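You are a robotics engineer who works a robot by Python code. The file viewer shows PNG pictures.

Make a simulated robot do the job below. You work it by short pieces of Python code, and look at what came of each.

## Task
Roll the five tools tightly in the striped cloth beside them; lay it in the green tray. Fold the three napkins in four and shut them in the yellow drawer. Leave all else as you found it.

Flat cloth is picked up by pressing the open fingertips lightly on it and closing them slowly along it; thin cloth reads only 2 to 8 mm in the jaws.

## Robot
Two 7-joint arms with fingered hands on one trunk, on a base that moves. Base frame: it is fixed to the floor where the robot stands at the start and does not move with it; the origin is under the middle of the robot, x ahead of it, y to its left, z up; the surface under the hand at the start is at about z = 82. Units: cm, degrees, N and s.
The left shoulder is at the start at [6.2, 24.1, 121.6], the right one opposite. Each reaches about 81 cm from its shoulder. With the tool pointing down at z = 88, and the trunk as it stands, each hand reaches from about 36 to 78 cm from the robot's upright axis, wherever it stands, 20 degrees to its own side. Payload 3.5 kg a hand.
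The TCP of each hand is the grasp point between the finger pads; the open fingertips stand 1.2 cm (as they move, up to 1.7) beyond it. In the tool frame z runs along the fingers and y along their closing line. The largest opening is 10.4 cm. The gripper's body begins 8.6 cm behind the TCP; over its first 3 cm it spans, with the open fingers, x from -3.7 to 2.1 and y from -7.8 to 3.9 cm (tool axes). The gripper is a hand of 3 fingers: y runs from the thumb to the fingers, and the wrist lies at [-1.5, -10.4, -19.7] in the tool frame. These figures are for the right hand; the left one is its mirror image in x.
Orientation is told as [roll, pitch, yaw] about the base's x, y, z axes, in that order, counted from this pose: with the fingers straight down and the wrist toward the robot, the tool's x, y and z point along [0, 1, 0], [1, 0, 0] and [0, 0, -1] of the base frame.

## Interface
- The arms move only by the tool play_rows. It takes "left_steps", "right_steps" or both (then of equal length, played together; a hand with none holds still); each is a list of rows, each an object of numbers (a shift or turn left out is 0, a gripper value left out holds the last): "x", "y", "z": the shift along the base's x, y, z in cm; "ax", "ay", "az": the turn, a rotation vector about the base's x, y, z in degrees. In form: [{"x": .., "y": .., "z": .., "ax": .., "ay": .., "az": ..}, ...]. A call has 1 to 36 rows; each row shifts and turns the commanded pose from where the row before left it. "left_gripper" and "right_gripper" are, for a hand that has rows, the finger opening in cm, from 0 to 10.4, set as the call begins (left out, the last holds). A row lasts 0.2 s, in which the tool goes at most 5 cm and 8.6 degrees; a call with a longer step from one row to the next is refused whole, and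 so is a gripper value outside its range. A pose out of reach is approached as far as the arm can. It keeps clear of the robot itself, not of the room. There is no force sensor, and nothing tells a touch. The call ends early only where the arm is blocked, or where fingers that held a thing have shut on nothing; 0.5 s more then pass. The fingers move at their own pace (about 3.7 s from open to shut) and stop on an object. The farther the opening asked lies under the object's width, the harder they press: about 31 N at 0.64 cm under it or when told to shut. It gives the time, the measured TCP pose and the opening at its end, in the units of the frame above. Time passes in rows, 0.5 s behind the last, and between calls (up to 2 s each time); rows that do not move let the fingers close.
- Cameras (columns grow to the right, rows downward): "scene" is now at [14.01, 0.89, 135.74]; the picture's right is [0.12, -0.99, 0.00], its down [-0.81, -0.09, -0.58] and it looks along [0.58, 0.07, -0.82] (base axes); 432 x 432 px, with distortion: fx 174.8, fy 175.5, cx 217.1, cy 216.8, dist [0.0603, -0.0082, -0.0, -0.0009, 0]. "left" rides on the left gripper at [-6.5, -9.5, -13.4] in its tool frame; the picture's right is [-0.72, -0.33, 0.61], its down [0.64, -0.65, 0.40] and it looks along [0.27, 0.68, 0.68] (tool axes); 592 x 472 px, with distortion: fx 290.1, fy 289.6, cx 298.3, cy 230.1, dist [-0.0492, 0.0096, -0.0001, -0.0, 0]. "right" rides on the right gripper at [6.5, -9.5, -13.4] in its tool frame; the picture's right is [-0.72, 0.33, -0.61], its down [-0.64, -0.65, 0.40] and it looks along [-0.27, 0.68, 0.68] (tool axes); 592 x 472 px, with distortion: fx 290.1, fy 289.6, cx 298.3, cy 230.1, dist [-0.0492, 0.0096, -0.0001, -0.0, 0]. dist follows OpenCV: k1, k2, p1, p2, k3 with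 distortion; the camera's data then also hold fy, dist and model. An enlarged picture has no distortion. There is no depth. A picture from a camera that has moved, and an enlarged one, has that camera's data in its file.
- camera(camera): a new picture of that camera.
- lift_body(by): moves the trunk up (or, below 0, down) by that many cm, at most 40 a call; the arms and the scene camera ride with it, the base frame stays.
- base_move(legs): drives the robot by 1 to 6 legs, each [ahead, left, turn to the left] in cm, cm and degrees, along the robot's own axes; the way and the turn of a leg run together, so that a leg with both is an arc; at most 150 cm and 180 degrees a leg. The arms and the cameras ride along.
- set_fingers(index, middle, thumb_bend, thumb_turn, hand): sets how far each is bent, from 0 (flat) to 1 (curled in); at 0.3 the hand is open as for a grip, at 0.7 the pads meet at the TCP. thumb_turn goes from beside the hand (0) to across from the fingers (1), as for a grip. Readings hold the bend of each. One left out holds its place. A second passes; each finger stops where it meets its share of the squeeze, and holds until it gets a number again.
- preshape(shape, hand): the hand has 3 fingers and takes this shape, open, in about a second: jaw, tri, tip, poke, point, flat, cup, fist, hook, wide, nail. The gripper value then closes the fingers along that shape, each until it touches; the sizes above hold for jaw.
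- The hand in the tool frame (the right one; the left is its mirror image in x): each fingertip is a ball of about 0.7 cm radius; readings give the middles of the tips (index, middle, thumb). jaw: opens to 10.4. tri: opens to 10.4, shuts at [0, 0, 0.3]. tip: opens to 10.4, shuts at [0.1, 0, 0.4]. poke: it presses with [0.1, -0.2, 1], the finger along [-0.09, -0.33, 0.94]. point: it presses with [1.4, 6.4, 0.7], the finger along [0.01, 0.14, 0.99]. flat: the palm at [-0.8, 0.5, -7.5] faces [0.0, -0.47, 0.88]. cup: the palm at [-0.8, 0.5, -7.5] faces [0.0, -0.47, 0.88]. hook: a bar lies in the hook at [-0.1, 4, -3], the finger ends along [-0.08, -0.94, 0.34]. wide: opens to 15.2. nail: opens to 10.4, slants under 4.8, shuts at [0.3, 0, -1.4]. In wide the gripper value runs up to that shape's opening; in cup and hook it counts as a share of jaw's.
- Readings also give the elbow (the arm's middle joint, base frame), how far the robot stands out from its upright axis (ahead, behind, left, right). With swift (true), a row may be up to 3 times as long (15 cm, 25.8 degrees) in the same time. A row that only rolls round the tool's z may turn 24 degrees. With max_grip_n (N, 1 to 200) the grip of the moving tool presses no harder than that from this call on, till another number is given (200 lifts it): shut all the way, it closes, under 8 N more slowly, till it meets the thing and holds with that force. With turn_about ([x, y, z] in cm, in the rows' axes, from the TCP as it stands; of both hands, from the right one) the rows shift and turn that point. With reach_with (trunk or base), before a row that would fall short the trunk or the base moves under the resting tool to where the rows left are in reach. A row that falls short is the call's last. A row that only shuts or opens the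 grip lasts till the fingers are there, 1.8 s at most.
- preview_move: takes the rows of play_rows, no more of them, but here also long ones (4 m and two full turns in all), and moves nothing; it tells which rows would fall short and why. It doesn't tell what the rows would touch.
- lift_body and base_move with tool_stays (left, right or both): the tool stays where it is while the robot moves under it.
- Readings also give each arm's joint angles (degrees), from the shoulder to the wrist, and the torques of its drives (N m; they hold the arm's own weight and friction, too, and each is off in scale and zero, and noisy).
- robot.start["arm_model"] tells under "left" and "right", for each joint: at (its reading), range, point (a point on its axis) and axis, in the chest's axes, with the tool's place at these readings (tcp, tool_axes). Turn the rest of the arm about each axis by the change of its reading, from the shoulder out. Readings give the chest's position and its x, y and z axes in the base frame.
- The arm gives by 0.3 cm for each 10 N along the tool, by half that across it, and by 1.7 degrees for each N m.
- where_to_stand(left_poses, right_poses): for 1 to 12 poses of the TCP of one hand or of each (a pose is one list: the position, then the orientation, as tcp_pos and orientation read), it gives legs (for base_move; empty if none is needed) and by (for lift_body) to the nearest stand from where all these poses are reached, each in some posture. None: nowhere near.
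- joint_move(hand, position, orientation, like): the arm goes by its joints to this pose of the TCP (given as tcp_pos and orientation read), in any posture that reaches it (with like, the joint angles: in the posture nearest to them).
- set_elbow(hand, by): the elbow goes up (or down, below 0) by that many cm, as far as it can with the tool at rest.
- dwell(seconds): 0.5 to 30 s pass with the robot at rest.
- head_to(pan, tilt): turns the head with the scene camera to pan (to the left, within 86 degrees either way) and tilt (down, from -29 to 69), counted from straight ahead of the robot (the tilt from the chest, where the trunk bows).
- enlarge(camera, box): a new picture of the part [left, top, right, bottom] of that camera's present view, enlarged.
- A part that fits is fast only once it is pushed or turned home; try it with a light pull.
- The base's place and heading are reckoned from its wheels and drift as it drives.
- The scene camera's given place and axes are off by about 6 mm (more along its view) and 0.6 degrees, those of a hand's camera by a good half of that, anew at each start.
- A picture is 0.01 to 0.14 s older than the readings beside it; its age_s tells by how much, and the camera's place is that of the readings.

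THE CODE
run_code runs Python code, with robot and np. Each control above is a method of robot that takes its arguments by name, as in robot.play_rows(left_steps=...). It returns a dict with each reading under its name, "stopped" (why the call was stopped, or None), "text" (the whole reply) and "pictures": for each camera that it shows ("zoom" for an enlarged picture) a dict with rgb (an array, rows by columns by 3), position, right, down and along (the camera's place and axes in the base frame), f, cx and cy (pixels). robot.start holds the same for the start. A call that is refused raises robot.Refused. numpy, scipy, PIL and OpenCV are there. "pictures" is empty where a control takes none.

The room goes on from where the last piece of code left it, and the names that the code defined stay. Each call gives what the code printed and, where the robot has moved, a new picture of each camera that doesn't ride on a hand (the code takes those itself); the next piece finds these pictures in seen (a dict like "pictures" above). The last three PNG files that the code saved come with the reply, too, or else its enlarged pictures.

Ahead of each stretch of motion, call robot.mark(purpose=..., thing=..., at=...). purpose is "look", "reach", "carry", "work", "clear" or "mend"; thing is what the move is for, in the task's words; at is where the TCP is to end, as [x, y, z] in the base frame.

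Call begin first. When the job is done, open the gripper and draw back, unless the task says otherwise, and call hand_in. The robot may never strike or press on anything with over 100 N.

Request:
begin()

```text
The code runs in /workdir/runs/start0.
clock: 0.0
left_tcp_pos: [39.75, 26.46, 103.69]
left_orientation: [0.2, 0.1, -0.2]
left_gripper_width: 10.37
left_shape: jaw
left_bend: [0.3, 0.3, 0.3, 0.97]
left_fingertips: [[-0.67, 5.76, 0.34], [1.13, 5.87, 0.4], [0.02, -5.88, 0.15]]
left_joint angles: [35.2, 45.2, -10.4, 143.9, 46.5, -113.8, 44.8]
left_joint torques: [6.8, 3.81, 3.42, 1.53, -0.36, 0.41, 0.06]
left_elbow: [19.0, 45.1, 103.9]
right_tcp_pos: [53.9, -15.37, 104.08]
right_orientation: [0.0, 0.1, 0.1]
right_gripper_width: 10.36
right_shape: jaw
right_bend: [0.3, 0.3, 0.3, 0.97]
right_fingertips: [[0.6, 5.77, 0.31], [-1.1, 5.96, 0.36], [-0.01, -5.83, 0.17]]
right_joint angles: [70.7, 33.1, -52.2, 110.1, 41.7, -99.0, 55.0]
right_joint torques: [10.72, 1.73, 5.17, 0.91, -0.39, 0.86, 0.25]
right_elbow: [30.8, -38.6, 111.5]
trunk travel left (down, up): [-31.2, 44.2]
robot x, y, heading: [0.01, -0.02, -0.1]
stands out: [62.0, 24.0, 52.0, 46.0]
chest position: [4.24, 0.0, 121.8]
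chest axes: [[0.993, 0.0, -0.1179], [0.0, 1.0, 0.0], [0.1179, 0.0, 0.993]]
head pan, tilt: [6.7, 54.6]
at 0 s; pictures: scene
```

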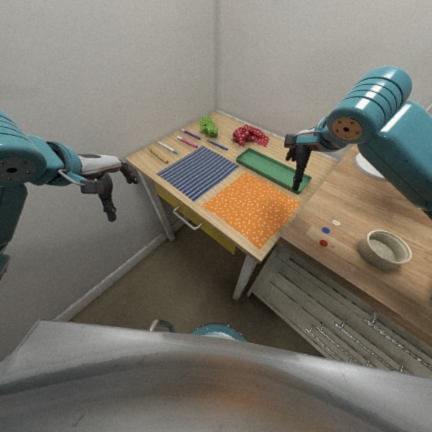

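```python
import numpy as np, json
from PIL import Image
print(robot.start.keys())
print(robot.start['text'] if 'text' in robot.start else '')
print(json.dumps(robot.start['arm_model'])[:3000])
p=robot.start['pictures']['scene']
print({k:v for k,v in p.items() if k!='rgb'})
r=robot.enlarge(camera='scene',box=[120,90,330,300])
print(r.keys()); print({k:v for k,v in r['pictures']['zoom'].items() if k!='rgb'}, r['pictures']['zoom']['rgb'].shape)
```

```text
dict_keys(['stopped', 'text', 'clock', 'left_tcp_pos', 'left_orientation', 'left_gripper_width', 'left_shape', 'left_bend', 'left_fingertips', 'left_joint angles', 'left_joint torques', 'left_elbow', 'right_tcp_pos', 'right_orientation', 'right_gripper_width', 'right_shape', 'right_bend', 'right_fingertips', 'right_joint angles', 'right_joint torques', 'right_elbow', 'trunk travel left (down, up)', 'robot x, y, heading', 'stands out', 'chest position', 'chest axes', 'head pan, tilt', 'pictures', 'arm_model'])
clock: 0.0
left_tcp_pos: [39.75, 26.46, 103.69]
left_orientation: [0.2, 0.1, -0.2]
left_gripper_width: 10.37
left_shape: jaw
left_bend: [0.3, 0.3, 0.3, 0.97]
left_fingertips: [[-0.67, 5.76, 0.34], [1.13, 5.87, 0.4], [0.02, -5.88, 0.15]]
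left_joint angles: [35.2, 45.2, -10.4, 143.9, 46.5, -113.8, 44.8]
left_joint torques: [6.8, 3.81, 3.42, 1.53, -0.36, 0.41, 0.06]
left_elbow: [19.0, 45.1, 103.9]
right_tcp_pos: [53.9, -15.37, 104.08]
right_orientation: [0.0, 0.1, 0.1]
right_gripper_width: 10.36
right_shape: jaw
right_bend: [0.3, 0.3, 0.3, 0.97]
right_fingertips: [[0.6, 5.77, 0.31], [-1.1, 5.96, 0.36], [-0.01, -5.83, 0.17]]
right_joint angles: [70.7, 33.1, -52.2, 110.1, 41.7, -99.0, 55.0]
right_joint torques: [10.72, 1.73, 5.17, 0.91, -0.39, 0.86, 0.25]
right_elbow: [30.8, -38.6, 111.5]
trunk travel left (down, up): [-31.2, 44.2]
robot x, y, heading: [0.01, -0.02, -0.1]
stands out: [62.0, 24.0, 52.0, 46.0]
chest position: [4.24, 0.0, 121.8]
chest axes: [[0.993, 0.0, -0.1179], [0.0, 1.0, 0.0], [0.1179, 0.0, 0.993]]
head pan, tilt: [6.7, 54.6]
{"left": {"at": [35.18, 45.21, -10.4, 143.93, 46.48, -113.81, 44.83], "range": [[-66.0, 170.0], [-23.0, 147.0], [-147.0, 147.0], [2.0, 144.0], [-164.0, 164.0], [-115.0, 115.0], [-172.0, 172.0]], "point": [[2.0, 17.35, 0.0], [2.0, 24.05, 0.0], [5.67, 30.47, -5.21], [16.76, 45.09, -16.04], [21.17, 40.22, -9.37], [24.74, 27.94, 4.59], [28.54, 27.94, 0.61]], "axis": [[0.0, -1.0, 0.0], [0.8173, 0.0, 0.5762], [-0.4059, -0.7097, 0.5758], [0.2547, -0.6929, -0.6745], [-0.1886, 0.6485, -0.7374], [-0.5123, -0.7056, -0.4895], [-0.6904, -0.0006, 0.7234]], "slides": [false, false, false, false, false, false, false], "tcp": [37.4, 26.46, -13.8], "tool_axes": [[0.0033, 1.0, 0.004], [0.9932, -0.0037, 0.116], [0.116, 0.0036, -0.9932]]}, "right": {"at": [70.69, 33.06, -52.17, 110.07, 41.71, -98.98, 54.96], "range": [[-66.0, 170.0], [-23.0, 147.0], [-147.0, 147.0], [2.0, 144.0], [-164.0, 164.0], [-115.0, 115.0], [-172.0, 172.0]], "point": [[2.0, -17.35, 0.0], [2.0, -24.05, 0.0], [9.16, -28.99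, -2.51], [27.61, -38.6, -7.1], [33.02, -32.22, -2.92], [38.72, -16.9, 6.63], [42.52, -16.9, 2.66]], "axis": [[0.0, -1.0, 0.0], [-0.3306, 0.0, -0.9438], [0.7909, -0.5456, -0.2771], [-0.0546, -0.514, 0.8561], [0.3011, 0.809, 0.5049], [0.5927, -0.5735, 0.5655], [0.6908, 0.0011, -0.723]], "slides": [false, false, false, false, false, false, false], "tcp": [51.39, -15.37, -11.74], "tool_axes": [[-0.0012, 1.0, 0.0003], [0.9932, 0.0012, 0.1166], [0.1166, 0.0004, -0.9932]]}}
{'position': array([ 14.01,   0.89, 135.74]), 'right': array([ 0.1164, -0.9932,  0.    ]), 'down': array([-0.8097, -0.0949, -0.5791]), 'along': array([ 0.5752,  0.0674, -0.8152]), 'f': 174.8, 'cx': 217.1, 'cy': 216.8, 'fy': 175.5, 'dist': array([ 0.0603, -0.0082, -0.    , -0.0009,  0.    ]), 'model': 'radial', 'age_s': 0.043}
dict_keys(['stopped', 'text', '2.10 times; it has an f, cx and cy of its own', 'pictures'])
{'position': array([ 14.01,   0.89, 135.74]), 'right': array([ 0.1164, -0.9932,  0.    ]), 'down': array([-0.8097, -0.0949, -0.5791]), 'along': array([ 0.5752,  0.0674, -0.8152]), 'f': 367.0, 'cx': 199.9, 'cy': 259.0, 'age_s': 0.043} (432, 432, 3)
at 0 s; pictures: 002_zoom.png
```

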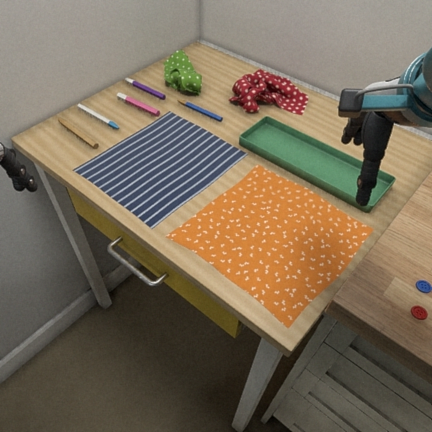

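```python
import cv2
from scipy.spatial.transform import Rotation as Rot
def ray(p,u,v):
    f=p['f']; fy=p.get('fy',f)
    if 'dist' in p and p['dist'] is not None:
        K=np.array([[f,0,p['cx']],[0,fy,p['cy']],[0,0,1.]])
        xy=cv2.undistortPointsIter(np.array([[[u,v]]],float),K,np.array(p['dist'],float),None,None,(3,50,1e-8))[0,0]
    else: xy=[(u-p['cx'])/f,(v-p['cy'])/fy]
    d=np.array(p['right'])*xy[0]+np.array(p['down'])*xy[1]+np.array(p['along'])
    return d/np.linalg.norm(d)
def hit(p,u,v,z=82.):
    d=ray(p,u,v); o=np.array(p['position'],float)
    return o+d*(z-o[2])/d[2]
def proj(p,P):
    P=np.atleast_2d(np.array(P,float))-p['position']
    x=P@p['right']; y=P@p['down']; z=P@p['along']
    x=x/z;y=y/z
    if 'dist' in p:
        k1,k2,p1,p2,k3=p['dist']; r2=x*x+y*y; s=1+k1*r2+k2*r2*r2+k3*r2**3
        x,y=x*s+2*p1*x*y+p2*(r2+2*x*x), y*s+p1*(r2+2*y*y)+2*p2*x*y
    return np.stack([p['cx']+p['f']*x,p['cy']+p.get('fy',p['f'])*y],-1)
def save(img,name,s=1):
    im=Image.fromarray(np.asarray(img).astype(np.uint8))
    if s!=1: im=im.resize((int(im.width*s),int(im.height*s)),Image.LANCZOS)
    im.save(name)
def zoom(cam,box): return robot.enlarge(camera=cam,box=box)['pictures']['zoom']
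z1=zoom('scene',[140,105,240,205]); z2=zoom('scene',[190,100,280,190]); z3=zoom('scene',[150,170,290,310])
save(z1['rgb'],'a.png',2);save(z2['rgb'],'b.png',2);save(z3['rgb'],'c.png',2)
z0=r['pictures']['zoom']
for n,uv in dict(tl=(11,140),tf=(291,350),tb=(198,40),s1=(74,171),s2=(170,111),s3=(247,153),s4=(151,227),o1=(166,236),o2=(257,165),o3=(373,229),o4=(287,328)).items():
    print(n,hit(z0,*uv).round(1))
```

```text
tl [80.6 53.1 82. ]
tf [ 36.6 -10.5  82. ]
tb [135.1  15.7  82. ]
s1 [72.  35.1 82. ]
s2 [96.4 18.1 82. ]
s3 [82.4 -1.8 82. ]
s4 [58.3 15.5 82. ]
o1 [56.5 12.3 82. ]
o2 [78.5 -4.2 82. ]
o3 [ 62.7 -26.6  82. ]
o4 [40.2 -9.9 82. ]
at 0 s; pictures: a.png, b.png, c.png
```

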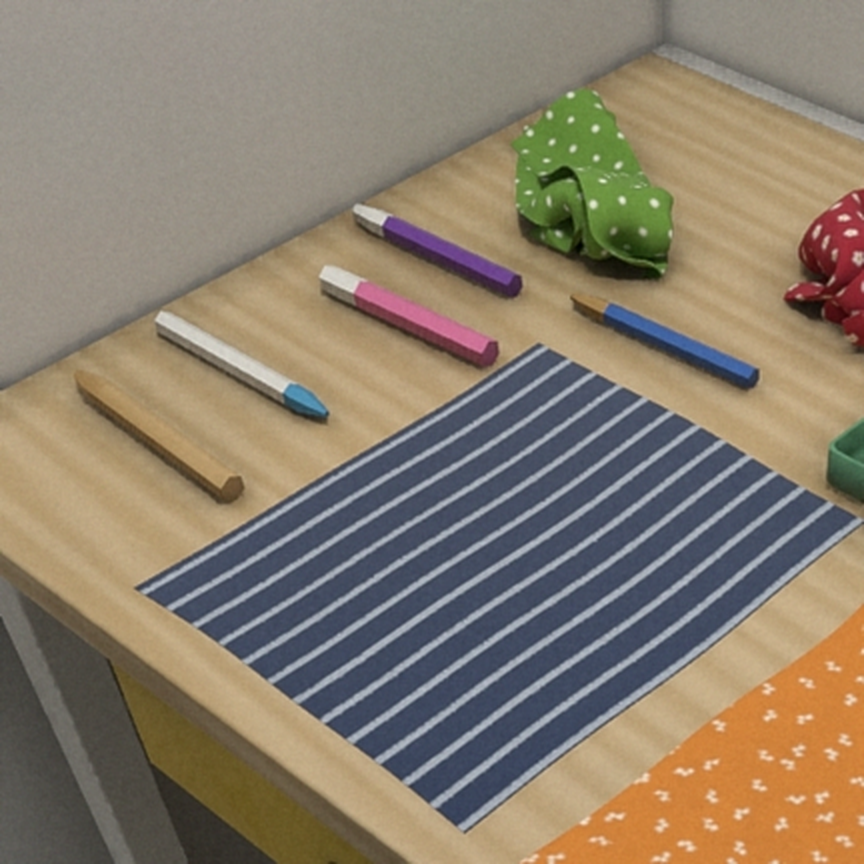

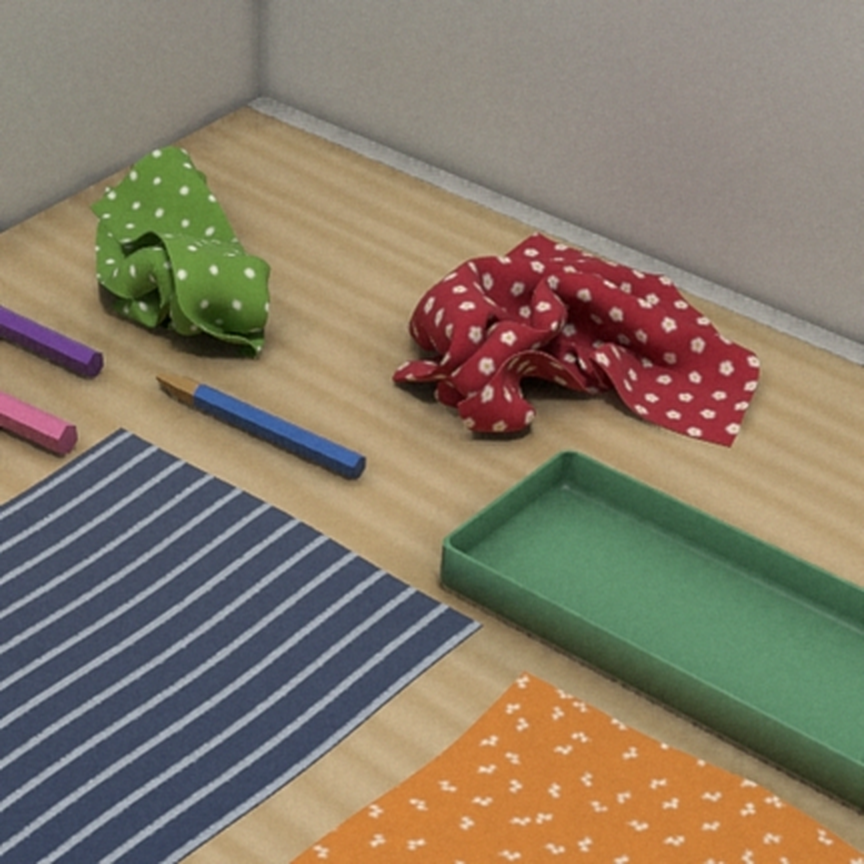

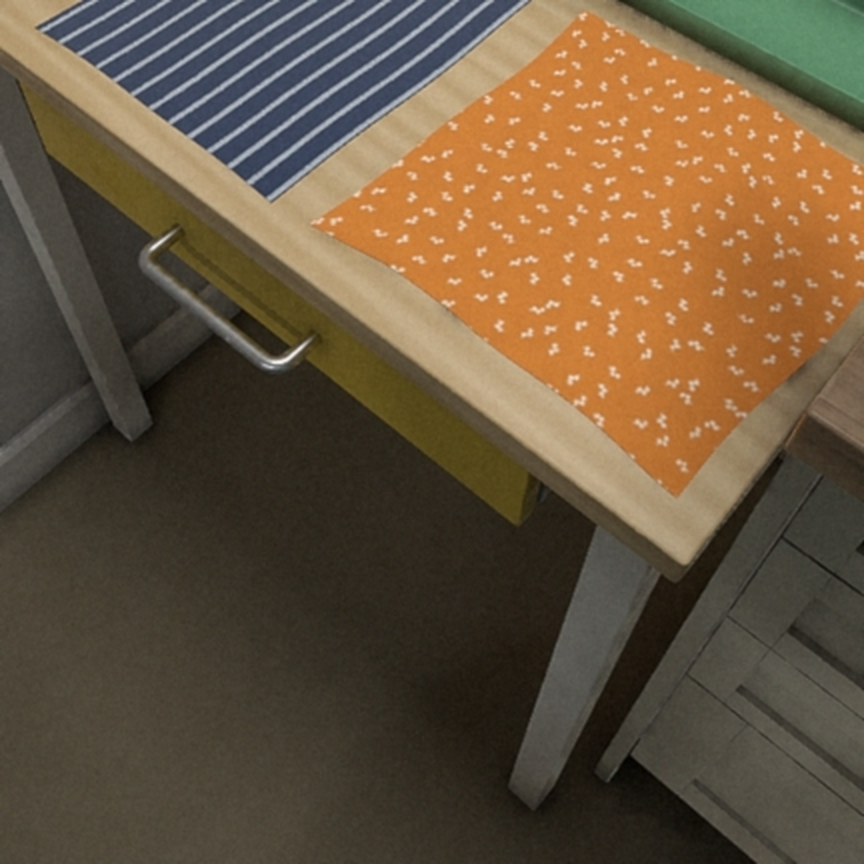

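```python
pl=robot.camera(camera='left')['pictures']['left']; pr=robot.camera(camera='right')['pictures']['right']
save(pl['rgb'],'a.png',1.5);save(pr['rgb'],'b.png',1.5)
ps=robot.camera(camera='scene')['pictures']['scene']; save(ps['rgb'],'c.png',2.3)
for q in (pl,pr): print({k:v for k,v in q.items() if k!='rgb'})
```

```text
{'position': array([ 30.2 ,  19.93, 117.06]), 'right': array([-0.3299, -0.716 , -0.6151]), 'down': array([-0.6516,  0.6442, -0.4005]), 'along': array([ 0.6831,  0.2687, -0.6791]), 'f': 290.1, 'cx': 298.3, 'cy': 230.1, 'fy': 289.6, 'dist': array([-0.0492,  0.0096, -0.0001, -0.    ,  0.    ]), 'model': 'radial', 'age_s': 0.03}
{'position': array([ 44.43,  -8.78, 117.48]), 'right': array([ 0.3283, -0.7189,  0.6127]), 'down': array([-0.6525, -0.6415, -0.4032]), 'along': array([ 0.683 , -0.2673, -0.6798]), 'f': 290.1, 'cx': 298.3, 'cy': 230.1, 'fy': 289.6, 'dist': array([-0.0492,  0.0096, -0.0001, -0.    ,  0.    ]), 'model': 'radial', 'age_s': 0.025}
at 0 s; pictures: a.png, b.png, c.png
```

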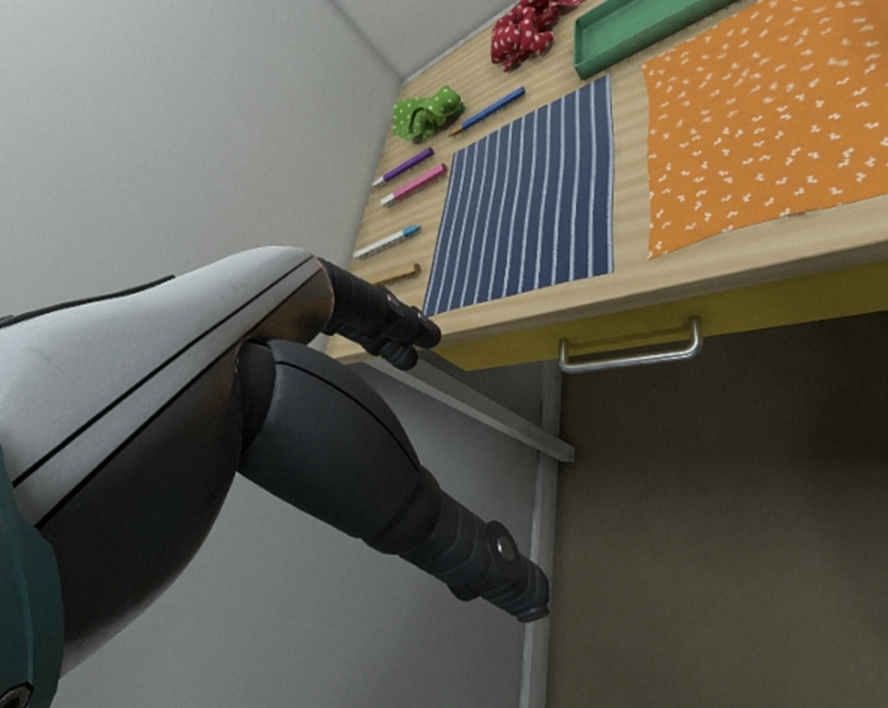

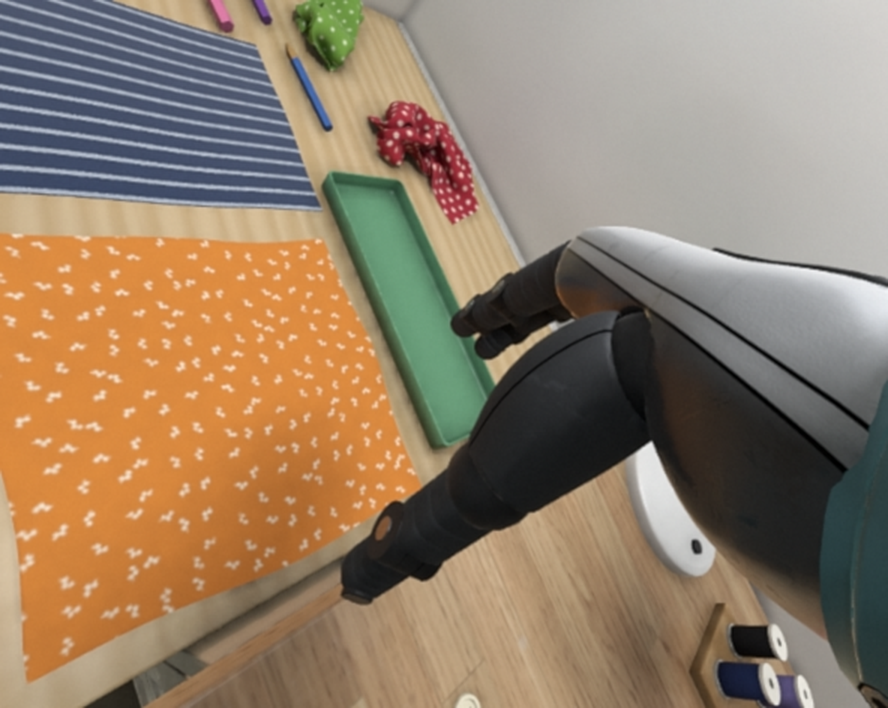

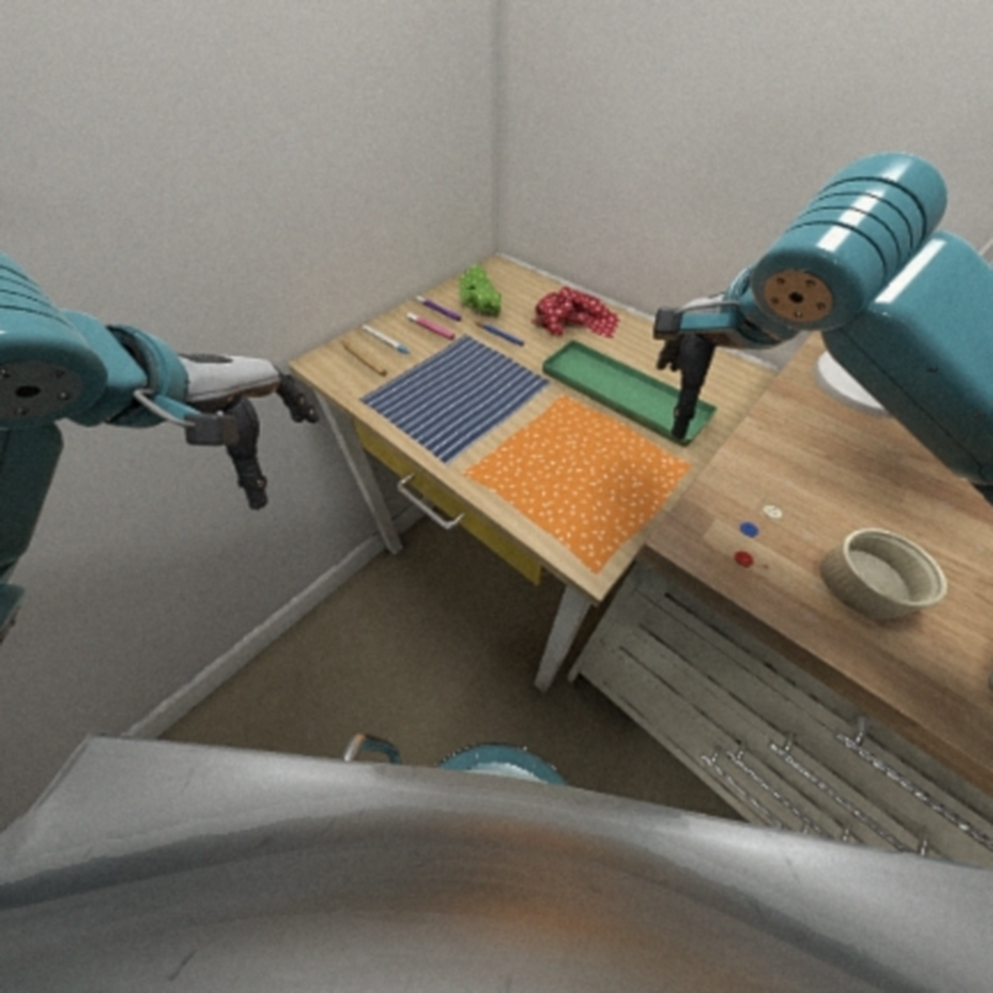

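```python
def tri(obs):
    A=np.zeros((3,3));b=np.zeros(3)
    for p,u,v in obs:
        d=ray(p,u,v);M=np.eye(3)-np.outer(d,d);A+=M;b+=M@p['position']
    X=np.linalg.solve(A,b)
    res=[np.linalg.norm(np.cross(X-p['position'],ray(p,u,v))) for p,u,v in obs]
    return X,np.round(res,2)
def S(p,u,v,s): return (p,(u+.5)/s-.5,(v+.5)/s-.5)
pts={
's2':[S(z1,540,344,2),S(pl,454,153,1.5),S(pr,255,44,1.5)],
's3':[S(z2,482,625,2),S(pl,610,74,1.5),S(pr,321,209,1.5)],
's4':[S(z1,464,831,2),S(pl,613,273,1.5)],
's1':[S(z1,136,588,2),S(pl,424,316,1.5)],
'o2':[S(z2,524,673,2),S(pl,642,65,1.5),S(pr,323,240,1.5)],
'o4':[S(z3,677,495,2),S(pr,27,682,1.5)],
'o1':[S(z3,311,225,2),S(pl,647,260,1.5)],
'tback':[S(z2,255,104,2),S(pl,403,82,1.5),S(pr,400,21,1.5)],
'hl':[S(z3,181,232,2),S(pl,564,342,1.5)],
'hr':[S(z3,314,338,2),S(pl,694,320,1.5)],
'hl2':[S(z3,146,260,2),S(pl,566,368,1.5)],
'hr2':[S(z3,275,366,2),S(pl,697,351,1.5)],
'dl':[S(z3,47,157,2),S(pl,465,370,1.5)],
'tray1':[S(z2,447,545,2),S(pr,329,175,1.5),S(pl,577,66,1.5)],
}
for k,o in pts.items():
    X,res=tri(o);print(k,X.round(1),res)
```

```text
s2 [95.7 18.  82.7] [0.26 0.05 0.3 ]
s3 [81.6 -2.  82.6] [0.19 0.23 0.43]
s4 [57.6 15.2 82.3] [0.08 0.08]
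s1 [69.4 33.8 84.5] [0.04 0.04]
o2 [78.5 -4.3 82.4] [0.23 0.24 0.35]
o4 [ 40.3 -10.1  82.1] [0.05 0.05]
o1 [56.2 12.4 82.2] [0.01 0.01]
tback [132.7  15.   83.3] [0.46 0.11 0.37]
hl [61.5 23.7 73.2] [0.01 0.01]
hr [52.8 12.2 74.2] [0.03 0.03]
hl2 [58.  25.2 74. ] [0.08 0.08]
hr2 [49.8 14.3 75. ] [0.12 0.12]
dl [71.3 38.  69.4] [0.36 0.36]
tray1 [84.5 -0.  84.8] [0.13 0.19 0.1 ]
at 0 s; pictures: none, as the robot has not moved
```

```python
import time,os
print(os.cpu_count())
TH=np.radians(-34.8)
def axes():
    return np.array([np.cos(TH),np.sin(TH),0]),np.array([-np.sin(TH),np.cos(TH),0])
def T2B(p):
    U,W=axes(); p=np.array(p,float); return p[...,0:1]*U+p[...,1:2]*W+p[...,2:3]*np.array([0,0,1.])
def B2T(p):
    U,W=axes(); p=np.array(p,float); return np.stack([p@U,p@W,p[...,2]],-1)
def top(p,u0,u1,w0,w1,z=82.,s=10,grid=5,name=None):
    # picture: up = +u, left = +w
    us=np.arange(u1,u0,-1/s); ws=np.arange(w1,w0,-1/s)
    UU,WW=np.meshgrid(us,ws,indexing='ij')
    P=T2B(np.stack([UU,WW,np.full_like(UU,z)],-1).reshape(-1,3))
    uv=proj(p,P)
    front=((P-p['position'])@p['along'])>1
    uv[~front]=-10
    uv=uv.reshape(len(us),len(ws),2).astype(np.float32)
    im=cv2.remap(np.ascontiguousarray(p['rgb']),uv[...,0],uv[...,1],cv2.INTER_CUBIC)
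    if grid:
        ov=im.copy()
        for u in np.arange(np.ceil(u0/grid)*grid,u1,grid):
            y=int(round((u1-u)*s)); cv2.line(ov,(0,y),(im.shape[1],y),(255,255,255),1)
        for w in np.arange(np.ceil(w0/grid)*grid,w1,grid):
            x=int(round((w1-w)*s)); cv2.line(ov,(x,0),(x,im.shape[0]),(255,255,255),1)
        im=cv2.addWeighted(ov,.3,im,.7,0)
        for u in np.arange(np.ceil(u0/grid)*grid,u1,grid):
            y=int(round((u1-u)*s)); cv2.putText(im,'%g'%u,(2,y+4),0,.45,(0,255,255),1,cv2.LINE_AA)
        for w in np.arange(np.ceil(w0/grid)*grid,w1,grid):
            x=int(round((w1-w)*s)); cv2.putText(im,'%g'%w,(x-9,12),0,.45,(0,255,255),1,cv2.LINE_AA)
    if name: save(im,name)
    return im
top(z0,28,108,5,97,name='a.png')
r=robot.preview_move(left_steps=[dict(x=20,y=10,z=-15)])
print(r)
r=robot.where_to_stand(left_poses=[[80,42,83,0,0,-35],[103,27,83,0,0,-35]]);print(r)
```

```text
2
{'stopped': None, 'text': 'every row is in reach\nleft fingertips at the last pose, as now bent (base frame): [[65.6, 35.8, 88.4], [65.7, 37.5, 88.3], [53.9, 36.5, 88.5]]', 'every row is in reach': '', 'left fingertips at the last pose, as now bent (base frame)': [[65.6, 35.8, 88.4], [65.7, 37.5, 88.3], [53.9, 36.5, 88.5]], 'pictures': {}}
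{'stopped': None, 'text': 'legs: [[30.0, 22.5, 0.0], [0.0, 0.0, -15.0]]\nby: -20.0', 'legs': [[30.0, 22.5, 0.0], [0.0, 0.0, -15.0]], 'by': -20.0, 'pictures': {}}
at 0 s; pictures: scene, a.png
```

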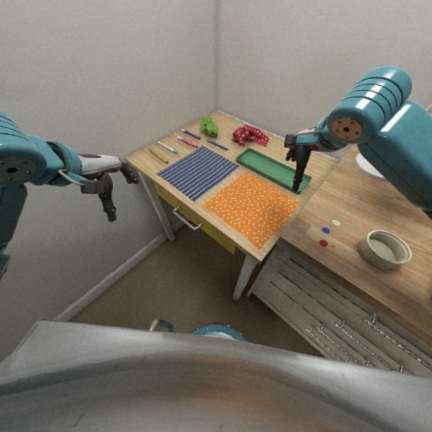

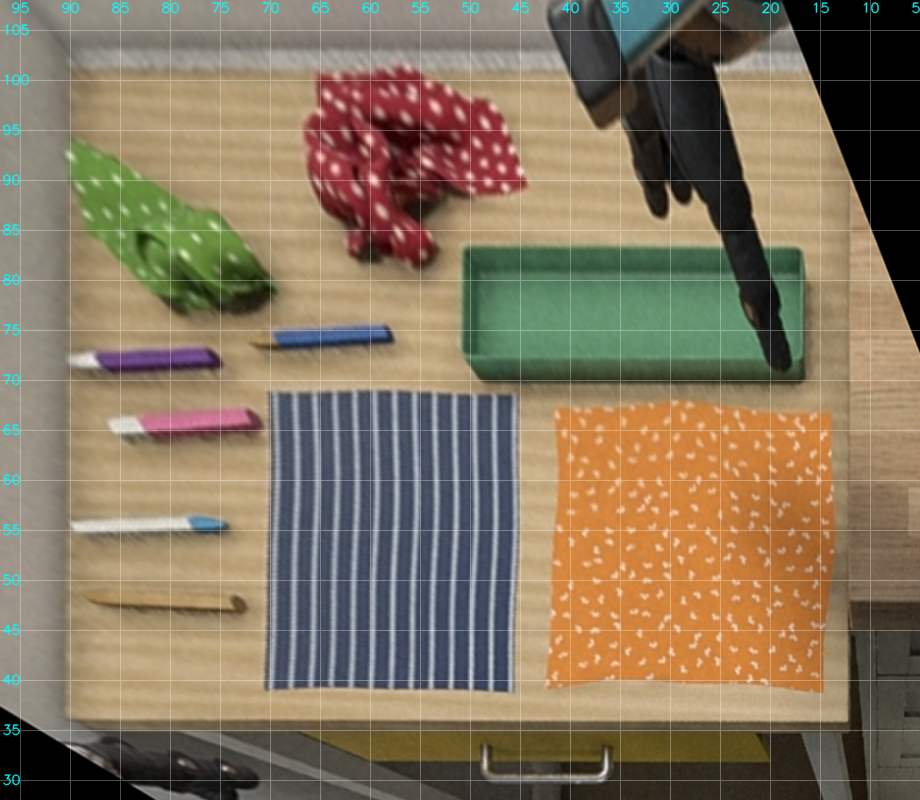

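```python
z4=zoom('scene',[40,190,200,350]); z5=zoom('scene',[220,180,340,300]); z6=zoom('scene',[110,130,210,230])
save(z4['rgb'],'a.png',2);save(z5['rgb'],'b.png',2);save(z6['rgb'],'c.png',2)
```

```text
at 0 s; pictures: a.png, b.png, c.png
```

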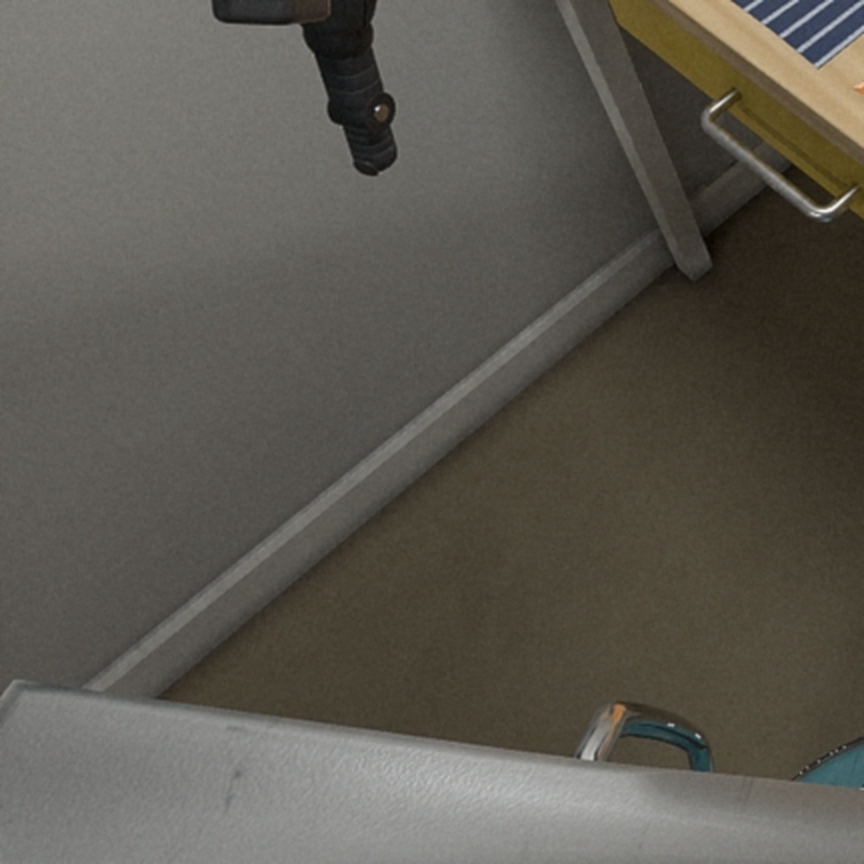

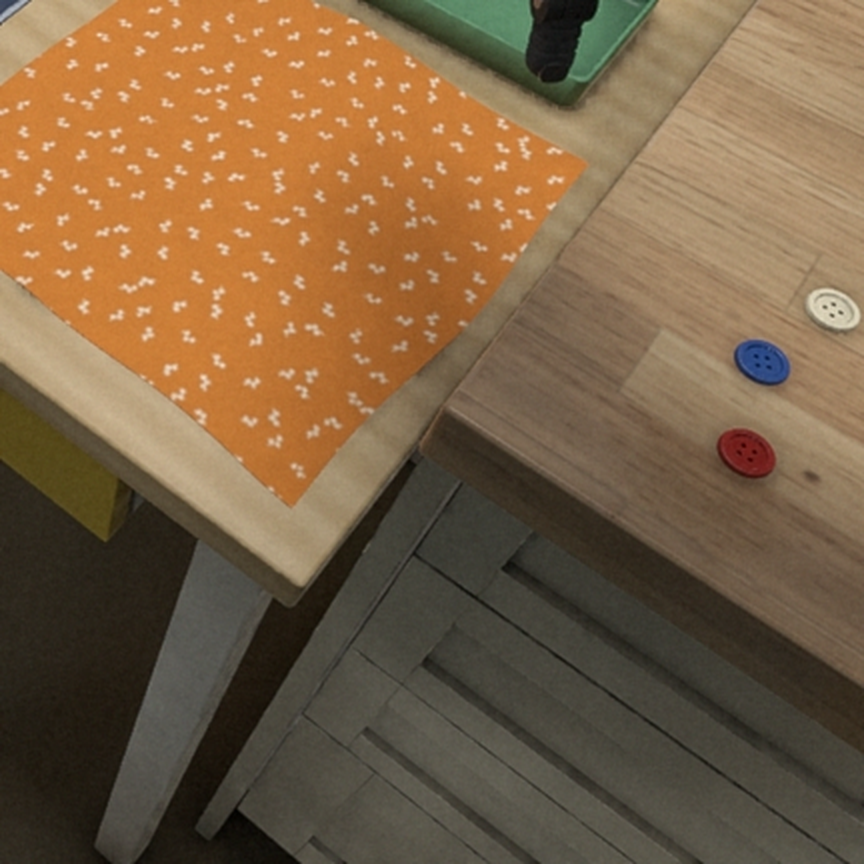

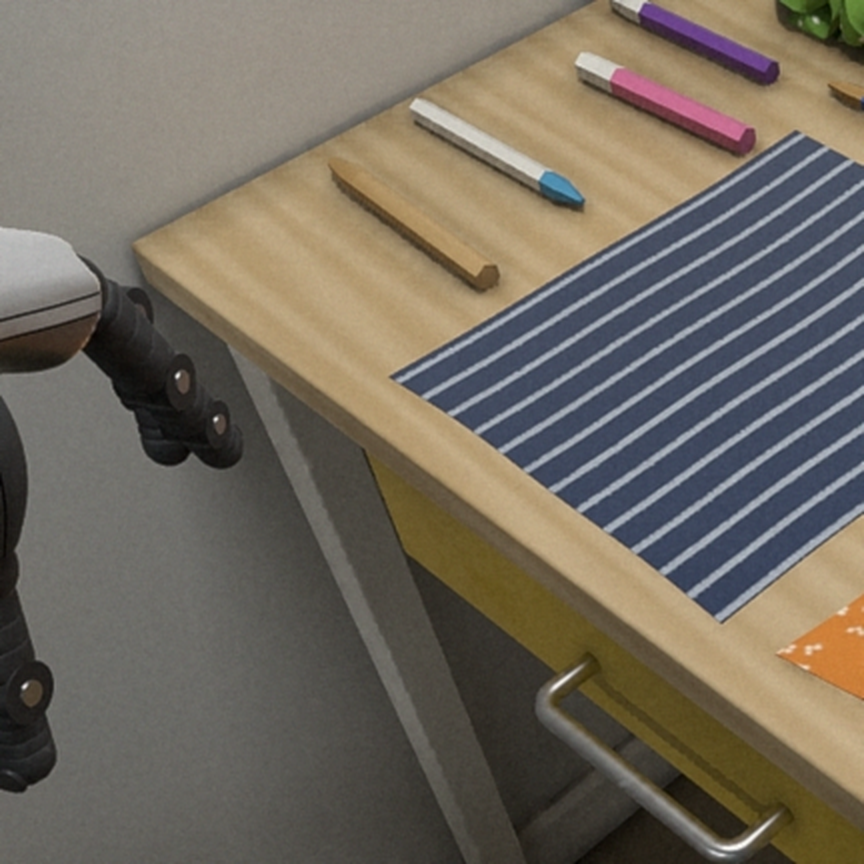

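```python
def H(p,u,v,s=1,z=82.): return B2T(hit(*S(p,u,v,s),z)).round(1)
print('wall floor',H(z4,160,696,2,0),H(z4,420,478,2,0),H(z4,670,268,2,0),'leg',H(z4,696,281,2,0),H(z4,712,266,2,0))
print('leg r',H(z5,96,845,2,0),H(z5,135,860,2,0),'cab',H(z5,208,840,2,0))
for k in ['hl','hr','hl2','hr2','dl','tray1']: print(k,B2T(tri(pts[k])[0]).round(1))
print('button',[B2T(tri([S(z5,833,309,2),S(pr,468,706,1.5)])[0]).round(1)])
for z in (84,85,86,87,88):print(z,H(z5,445,405,2,z),H(z5,757,0,2,z), H(pr,340,585,1.5,z),H(pr,150,706,1.5,z))
AM=robot.start['arm_model']
def fk(side,q):
    m=AM[side]; R=np.eye(3); t=np.zeros(3); P=[]
    for i in range(7):
        a=np.array(m['axis'][i]);a=a/np.linalg.norm(a); p=np.array(m['point'][i])
        P.append(R@p+t)
        Ri=Rot.from_rotvec(a*np.radians(q[i]-m['at'][i])).as_matrix()
        t=R@(p-Ri@p)+t; R=R@Ri
    return R@np.array(m['tcp'])+t, R@np.array(m['tool_axes']).T, np.array(P)
for s in ('left','right'):
    p,R,P=fk(s,AM[s]['at']); print(s,p,R.round(2)); print(P)
print(robot.start['chest position'],robot.start['chest axes'])
C=np.array(robot.start['chest axes']).T; c=np.array(robot.start['chest position'])
print(C@fk('left',AM['left']['at'])[0]+c, (C@fk('left',AM['left']['at'])[2].T).T+c)
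```

```text
wall floor [-42.   90.2   0. ] [-6.6 90.1  0. ] [37.2 89.9  0. ] leg [38.4 85.1  0. ] [41.8 85.2  0. ]
leg r [38.1 18.   0. ] [39.6 14.3  0. ] cab [45.8 10.   0. ]
hl [37.  54.5 73.2]
hr [36.4 40.2 74.2]
hl2 [33.3 53.8 74. ]
hr2 [32.7 40.1 75. ]
dl [36.9 71.9 69.4]
tray1 [69.4 48.2 84.8]
button [array([57.7,  1.4, 90.3])]
84 [46.8 12.  84. ] [82.8 11.9 84. ] [55.6 10.8 84. ] [43.3 10.8 84. ]
85 [46.1 11.9 85. ] [81.4 11.9 85. ] [55.2 11.  85. ] [43.2 11.  85. ]
86 [45.4 11.8 86. ] [80.  11.8 86. ] [54.8 11.2 86. ] [43.1 11.2 86. ]
87 [44.7 11.8 87. ] [78.6 11.8 87. ] [54.3 11.5 87. ] [43.1 11.4 87. ]
88 [44.  11.7 88. ] [77.2 11.7 88. ] [53.9 11.7 88. ] [43.  11.7 88. ]
left [ 37.4   26.46 -13.8 ] [[ 0.    0.99  0.12]
 [ 1.   -0.    0.  ]
 [ 0.    0.12 -0.99]]
[[  2.    17.35   0.  ]
 [  2.    24.05   0.  ]
 [  5.67  30.47  -5.21]
 [ 16.76  45.09 -16.04]
 [ 21.17  40.22  -9.37]
 [ 24.74  27.94   4.59]
 [ 28.54  27.94   0.61]]
right [ 51.39 -15.37 -11.74] [[-0.    0.99  0.12]
 [ 1.    0.    0.  ]
 [ 0.    0.12 -0.99]]
[[  2.   -17.35   0.  ]
 [  2.   -24.05   0.  ]
 [  9.16 -28.99  -2.51]
 [ 27.61 -38.6   -7.1 ]
 [ 33.02 -32.22  -2.92]
 [ 38.72 -16.9    6.63]
 [ 42.52 -16.9    2.66]]
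[4.24, 0.0, 121.8] [[0.993, 0.0, -0.1179], [0.0, 1.0, 0.0], [0.1179, 0.0, 0.993]]
[ 39.75118  26.46    103.68714] [[  6.226     17.35     121.5642  ]
 [  6.226     24.05     121.5642  ]
 [  9.256051  30.47     115.957977]
 [ 18.991564  45.09     103.896276]
 [ 24.157087  40.22     109.999647]
 [ 29.347981  27.94     123.441024]
 [ 32.652139  27.94     119.040864]]
at 0 s; pictures: none, as the robot has not moved
```

```python
from scipy.optimize import least_squares
R0=np.array([[0,1,0],[1,0,0],[0,0,-1.]]).T
def Rrpy(rpy): return Rot.from_euler('xyz',rpy,degrees=True).as_matrix()@R0
def Rz(a): return Rot.from_euler('z',a,degrees=True).as_matrix()
def Ry(a): return Rot.from_euler('y',a,degrees=True).as_matrix()
def Rx(a): return Rot.from_euler('x',a,degrees=True).as_matrix()
def jac(side,q):
    m=AM[side]; R=np.eye(3); t=np.zeros(3); P=[];A=[]
    for i in range(7):
        a=np.array(m['axis'][i]);a=a/np.linalg.norm(a); p=np.array(m['point'][i])
        P.append(R@p+t);A.append(R@a)
        Ri=cv2.Rodrigues(a*np.radians(q[i]-m['at'][i]))[0]
        t=R@(p-Ri@p)+t; R=R@Ri
    p=R@np.array(m['tcp'])+t; P=np.array(P);A=np.array(A)
    J=np.vstack([np.cross(A,p-P).T,A.T*20])
    return p,R@np.array(m['tool_axes']).T,P,J
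def ik(side,pc,Rc,q0,it=60,null=0.0):
    q=np.array(q0,float); rg=np.array(AM[side]['range']); mid=rg.mean(1); hw=(rg[:,1]-rg[:,0])/2
    for k in range(it):
        p,R,P,J=jac(side,q)
        e=np.r_[pc-p,20*Rot.from_matrix(Rc@R.T).as_rotvec()]
        if np.linalg.norm(e)<.02 and (null==0 or k>it-5): break
        Ji=J.T@np.linalg.inv(J@J.T+1.0*np.eye(6))
        dq=np.degrees(Ji@e)
        if null and k<it-10:
            g=-((q-mid)/hw)**3*null
            dq+=(np.eye(7)-np.linalg.pinv(J)@J)@g
        dq*=min(1,15/np.abs(dq).max())
        q=np.clip(q+dq,rg[:,0],rg[:,1])
    p,R,P,J=jac(side,q)
    return q,np.linalg.norm(np.r_[pc-p,20*Rot.from_matrix(Rc@R.T).as_rotvec()]),P
def test(side,stand,pT,RT,dz=0,null=20):
    # stand (u,w,heading) in table frame
    Rs=Rz(stand[2]); cT=np.array([stand[0],stand[1],0])+Rs@(c+[0,0,dz]); CT=Rs@C
    q,e,P=ik(side,CT.T@(np.array(pT)-cT),CT.T@RT,AM[side]['at'],null=null)
    return q.round(0),round(e,1),(CT@P[3]+cT).round(0)
for st in [(8,33,0),(8,32,12),(4,36,0)]:
    print('stand',st)
    for side,p,rpy in [('left',(47.5,79,83),(0,0,0)),('left',(72,81,83),(0,0,0)),('left',(74,64,83),(0,0,0)),('left',(47,58,83),(0,0,0)),('left',(40,68,83),(0,0,0)),('right',(40,48,83),(0,0,0)),('right',(55,48,83),(0,0,0)),
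        ('left',(50,58,84),(0,-35,0)),('left',(52,58,85),(0,45,0)),('left',(66,58,85),(0,45,0)),('left',(76,33,86),(0,0,0)),('right',(66,58,85),(0,0,0))]:
        print(side,p,rpy,*test(side,st,p,Rrpy(rpy)))
```

```text
stand (8, 33, 0)
left (47.5, 79, 83) (0, 0, 0) [-17.  49.  18. 111.  48. -56.   5.] 0.0 [  9.  80. 103.]
left (72, 81, 83) (0, 0, 0) [ 57.  34. -22.  36.  52. -50. -21.] 0.0 [ 36.  73. 107.]
left (74, 64, 83) (0, 0, 0) [ 56.  30. -44.  58.  39. -53.  18.] 0.0 [ 36.  70. 105.]
left (47, 58, 83) (0, 0, 0) [ 14.  56. -40. 131.  14. -71.  59.] 0.0 [ 19.  81. 104.]
left (40, 68, 83) (0, 0, 0) [-30.  38.  15. 136.  28. -62.  20.] 0.0 [  2.  76. 101.]
right (40, 48, 83) (0, 0, 0) [ 14. -21. -65.  91. -36. -95.  57.] 0.0 [19. 22. 95.]
right (55, 48, 83) (0, 0, 0) [ 53. -17. -74.  66.   4. -84.  74.] 0.0 [ 35.  20. 103.]
left (50, 58, 84) (0, -35, 0) [-19.  33. -16. 125. -37. -35.  63.] 0.0 [ 6. 73. 97.]
left (52, 58, 85) (0, 45, 0) [ 71.  43. -79.  84.  77. -87.  41.] 0.0 [ 36.  75. 112.]
left (66, 58, 85) (0, 45, 0) [ 75.  11. -48.  24.  48. -89.   7.] 1.7 [ 43.  61. 112.]
left (76, 33, 86) (0, 0, 0) [ 75. -17. -56.  15.  23. -49.  40.] 0.0 [ 41.  46. 113.]
right (66, 58, 85) (0, 0, 0) [ 72. -23. -68.   7.  13. -58.  68.] 30.6 [ 39.  23. 111.]
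stand (8, 32, 12)
left (47.5, 79, 83) (0, 0, 0) [ 22.  63. -32. 101.  52. -46.  17.] 0.0 [ 10.  84. 108.]
left (72, 81, 83) (0, 0, 0) [ 76.  13. -37.   3.  62. -39. -37.] 3.4 [ 36.  68. 113.]
left (74, 64, 83) (0, 0, 0) [ 73.   1. -40.  13.  42. -40.  -7.] 0.0 [ 37.  62. 111.]
left (47, 58, 83) (0, 0, 0) [ 30.  44. -51. 122.  19. -72.  48.] 0.0 [ 16.  78. 101.]
left (40, 68, 83) (0, 0, 0) [ 10.  68. -36. 128.  25. -53.  48.] 0.0 [  6.  84. 109.]
right (40, 48, 83) (0, 0, 0) [ 11. -18. -58.  98. -41. -98.  59.] 0.0 [20. 22. 94.]
right (55, 48, 83) (0, 0, 0) [ 49.  -5. -67.  79.   0. -92.  77.] 0.0 [ 38.  19. 100.]
left (50, 58, 84) (0, -35, 0) [ -1.  33. -30. 119. -28. -34.  54.] 0.0 [ 5. 71. 95.]
left (52, 58, 85) (0, 45, 0) [ 75.  23. -81.  66.  75. -89.  30.] 0.0 [ 34.  71. 111.]
left (66, 58, 85) (0, 45, 0) [ 75.   0. -52.  26.  46. -84.   8.] 5.1 [ 38.  61. 112.]
left (76, 33, 86) (0, 0, 0) [ 75. -23. -64.  10.  27. -42.  39.] 8.4 [ 37.  48. 113.]
right (66, 58, 85) (0, 0, 0) [ 70. -23. -65.  25.  11. -65.  72.] 6.7 [ 40.  29. 111.]
stand (4, 36, 0)
left (47.5, 79, 83) (0, 0, 0) [ -1.  72. -15. 108.  44. -42.  34.] 0.0 [ 12.  88. 111.]
left (72, 81, 83) (0, 0, 0) [ 74.  23. -26.   4.  54. -40. -34.] 1.0 [ 37.  71. 113.]
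left (74, 64, 83) (0, 0, 0) [ 65.  18. -44.  37.  38. -47.  12.] 0.0 [ 36.  68. 108.]
left (47, 58, 83) (0, 0, 0) [ 24.  48. -45. 124.  15. -75.  57.] 0.0 [ 19.  81. 101.]
left (40, 68, 83) (0, 0, 0) [ -5.  73. -26. 133.  17. -56.  65.] 0.0 [ 11.  88. 111.]
right (40, 48, 83) (0, 0, 0) [ 22. -15. -63.  94. -26. -96.  58.] 0.0 [19. 22. 94.]
right (55, 48, 83) (0, 0, 0) [ 56. -12. -73.  64.   8. -80.  71.] 0.0 [ 33.  21. 103.]
left (50, 58, 84) (0, -35, 0) [ -7.  31. -25. 120. -36. -41.  62.] 0.0 [ 7. 75. 95.]
left (52, 58, 85) (0, 45, 0) [ 73.  33. -78.  71.  76. -88.  37.] 0.0 [ 35.  74. 111.]
left (66, 58, 85) (0, 45, 0) [ 75.   8. -48.  24.  45. -87.  10.] 4.5 [ 39.  62. 112.]
left (76, 33, 86) (0, 0, 0) [ 78. -23. -56.   3.  21. -41.  41.] 4.3 [ 36.  46. 114.]
right (66, 58, 85) (0, 0, 0) [ 69. -23. -69.  26.  13. -58.  67.] 13.0 [ 34.  26. 110.]
at 0 s; pictures: none, as the robot has not moved
```

```python
ST=dict(robot.start)
def upd(r):
    for k,v in r.items():
        if k not in('pictures',): ST[k]=v
    return r
def arc(uT,wT,hT):
    x,y,h=ST['robot x, y, heading']
    tgt=T2B([uT,wT,0]); dh=np.degrees(TH)+hT-h
    d=Rz(-h)@(tgt-[x,y,0]); th=np.radians(dh)
    k=np.sinc(th/2/np.pi)
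    a=Rz(-dh/2)@d/k
    return [round(float(a[0]),2),round(float(a[1]),2),round(float(dh),2)]
def show():
    x,y,h=ST['robot x, y, heading']
    print('t',ST['clock'],'stop',ST['stopped'],'| base',B2T([x,y,0])[:2].round(1),round(h-np.degrees(TH),1),'out',ST['stands out'],'chest',B2T(ST['chest position']).round(1))
    for s in('left','right'):
        p,R=pose(s)
        print(' ',s,p.round(2),rpyT(R).round(1),'w',ST[s+'_gripper_width'],ST[s+'_bend'],'elb',B2T(ST[s+'_elbow']).round(0),'q',np.round(ST[s+'_joint angles']))
def pose(s):
    return B2T(ST[s+'_tcp_pos']), Rz(-np.degrees(TH))@Rrpy(ST[s+'_orientation'])
def rpyT(R): return Rot.from_matrix(R@R0.T).as_euler('xyz',degrees=True)
leg=arc(10,33,0);print(leg)
robot.mark(purpose='reach',thing='the five tools',at=T2B([50,59,104]).round(1).tolist())
upd(robot.base_move(legs=[leg]));show()
```

```text
[19.67, 28.97, -34.7]
t 2.4 stop None | base [10.1 33.1] 1.2 out [62.0, 24.0, 52.0, 46.0] chest [ 14.2  33.2 121.8]
  left [ 49.17  60.43 103.71] [0.2 0.1 1. ] w 10.37 [0.3, 0.3, 0.3, 0.97] elb [ 28.  79. 104.] q [  35.   45.  -10.  144.   46. -114.   45.]
  right [ 64.18  18.9  104.09] [0.  0.1 1.2] w 10.36 [0.3, 0.3, 0.3, 0.97] elb [ 42.  -5. 112.] q [ 71.  33. -52. 110.  42. -99.  55.]
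at 2 s; pictures: scene
```

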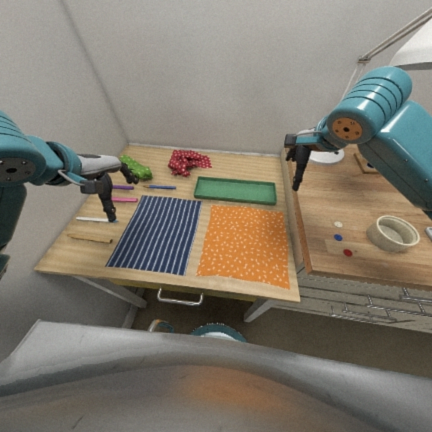

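```python
za=zoom('scene',[50,150,210,310]); top(za,33,83,40,95,s=16,name='a.png')
pl=robot.camera(camera='left')['pictures']['left']; save(pl['rgb'],'b.png',1.6)
top(pl,33,83,40,95,s=16,name='c.png')
```

```text
at 2 s; pictures: a.png, b.png, c.png
```

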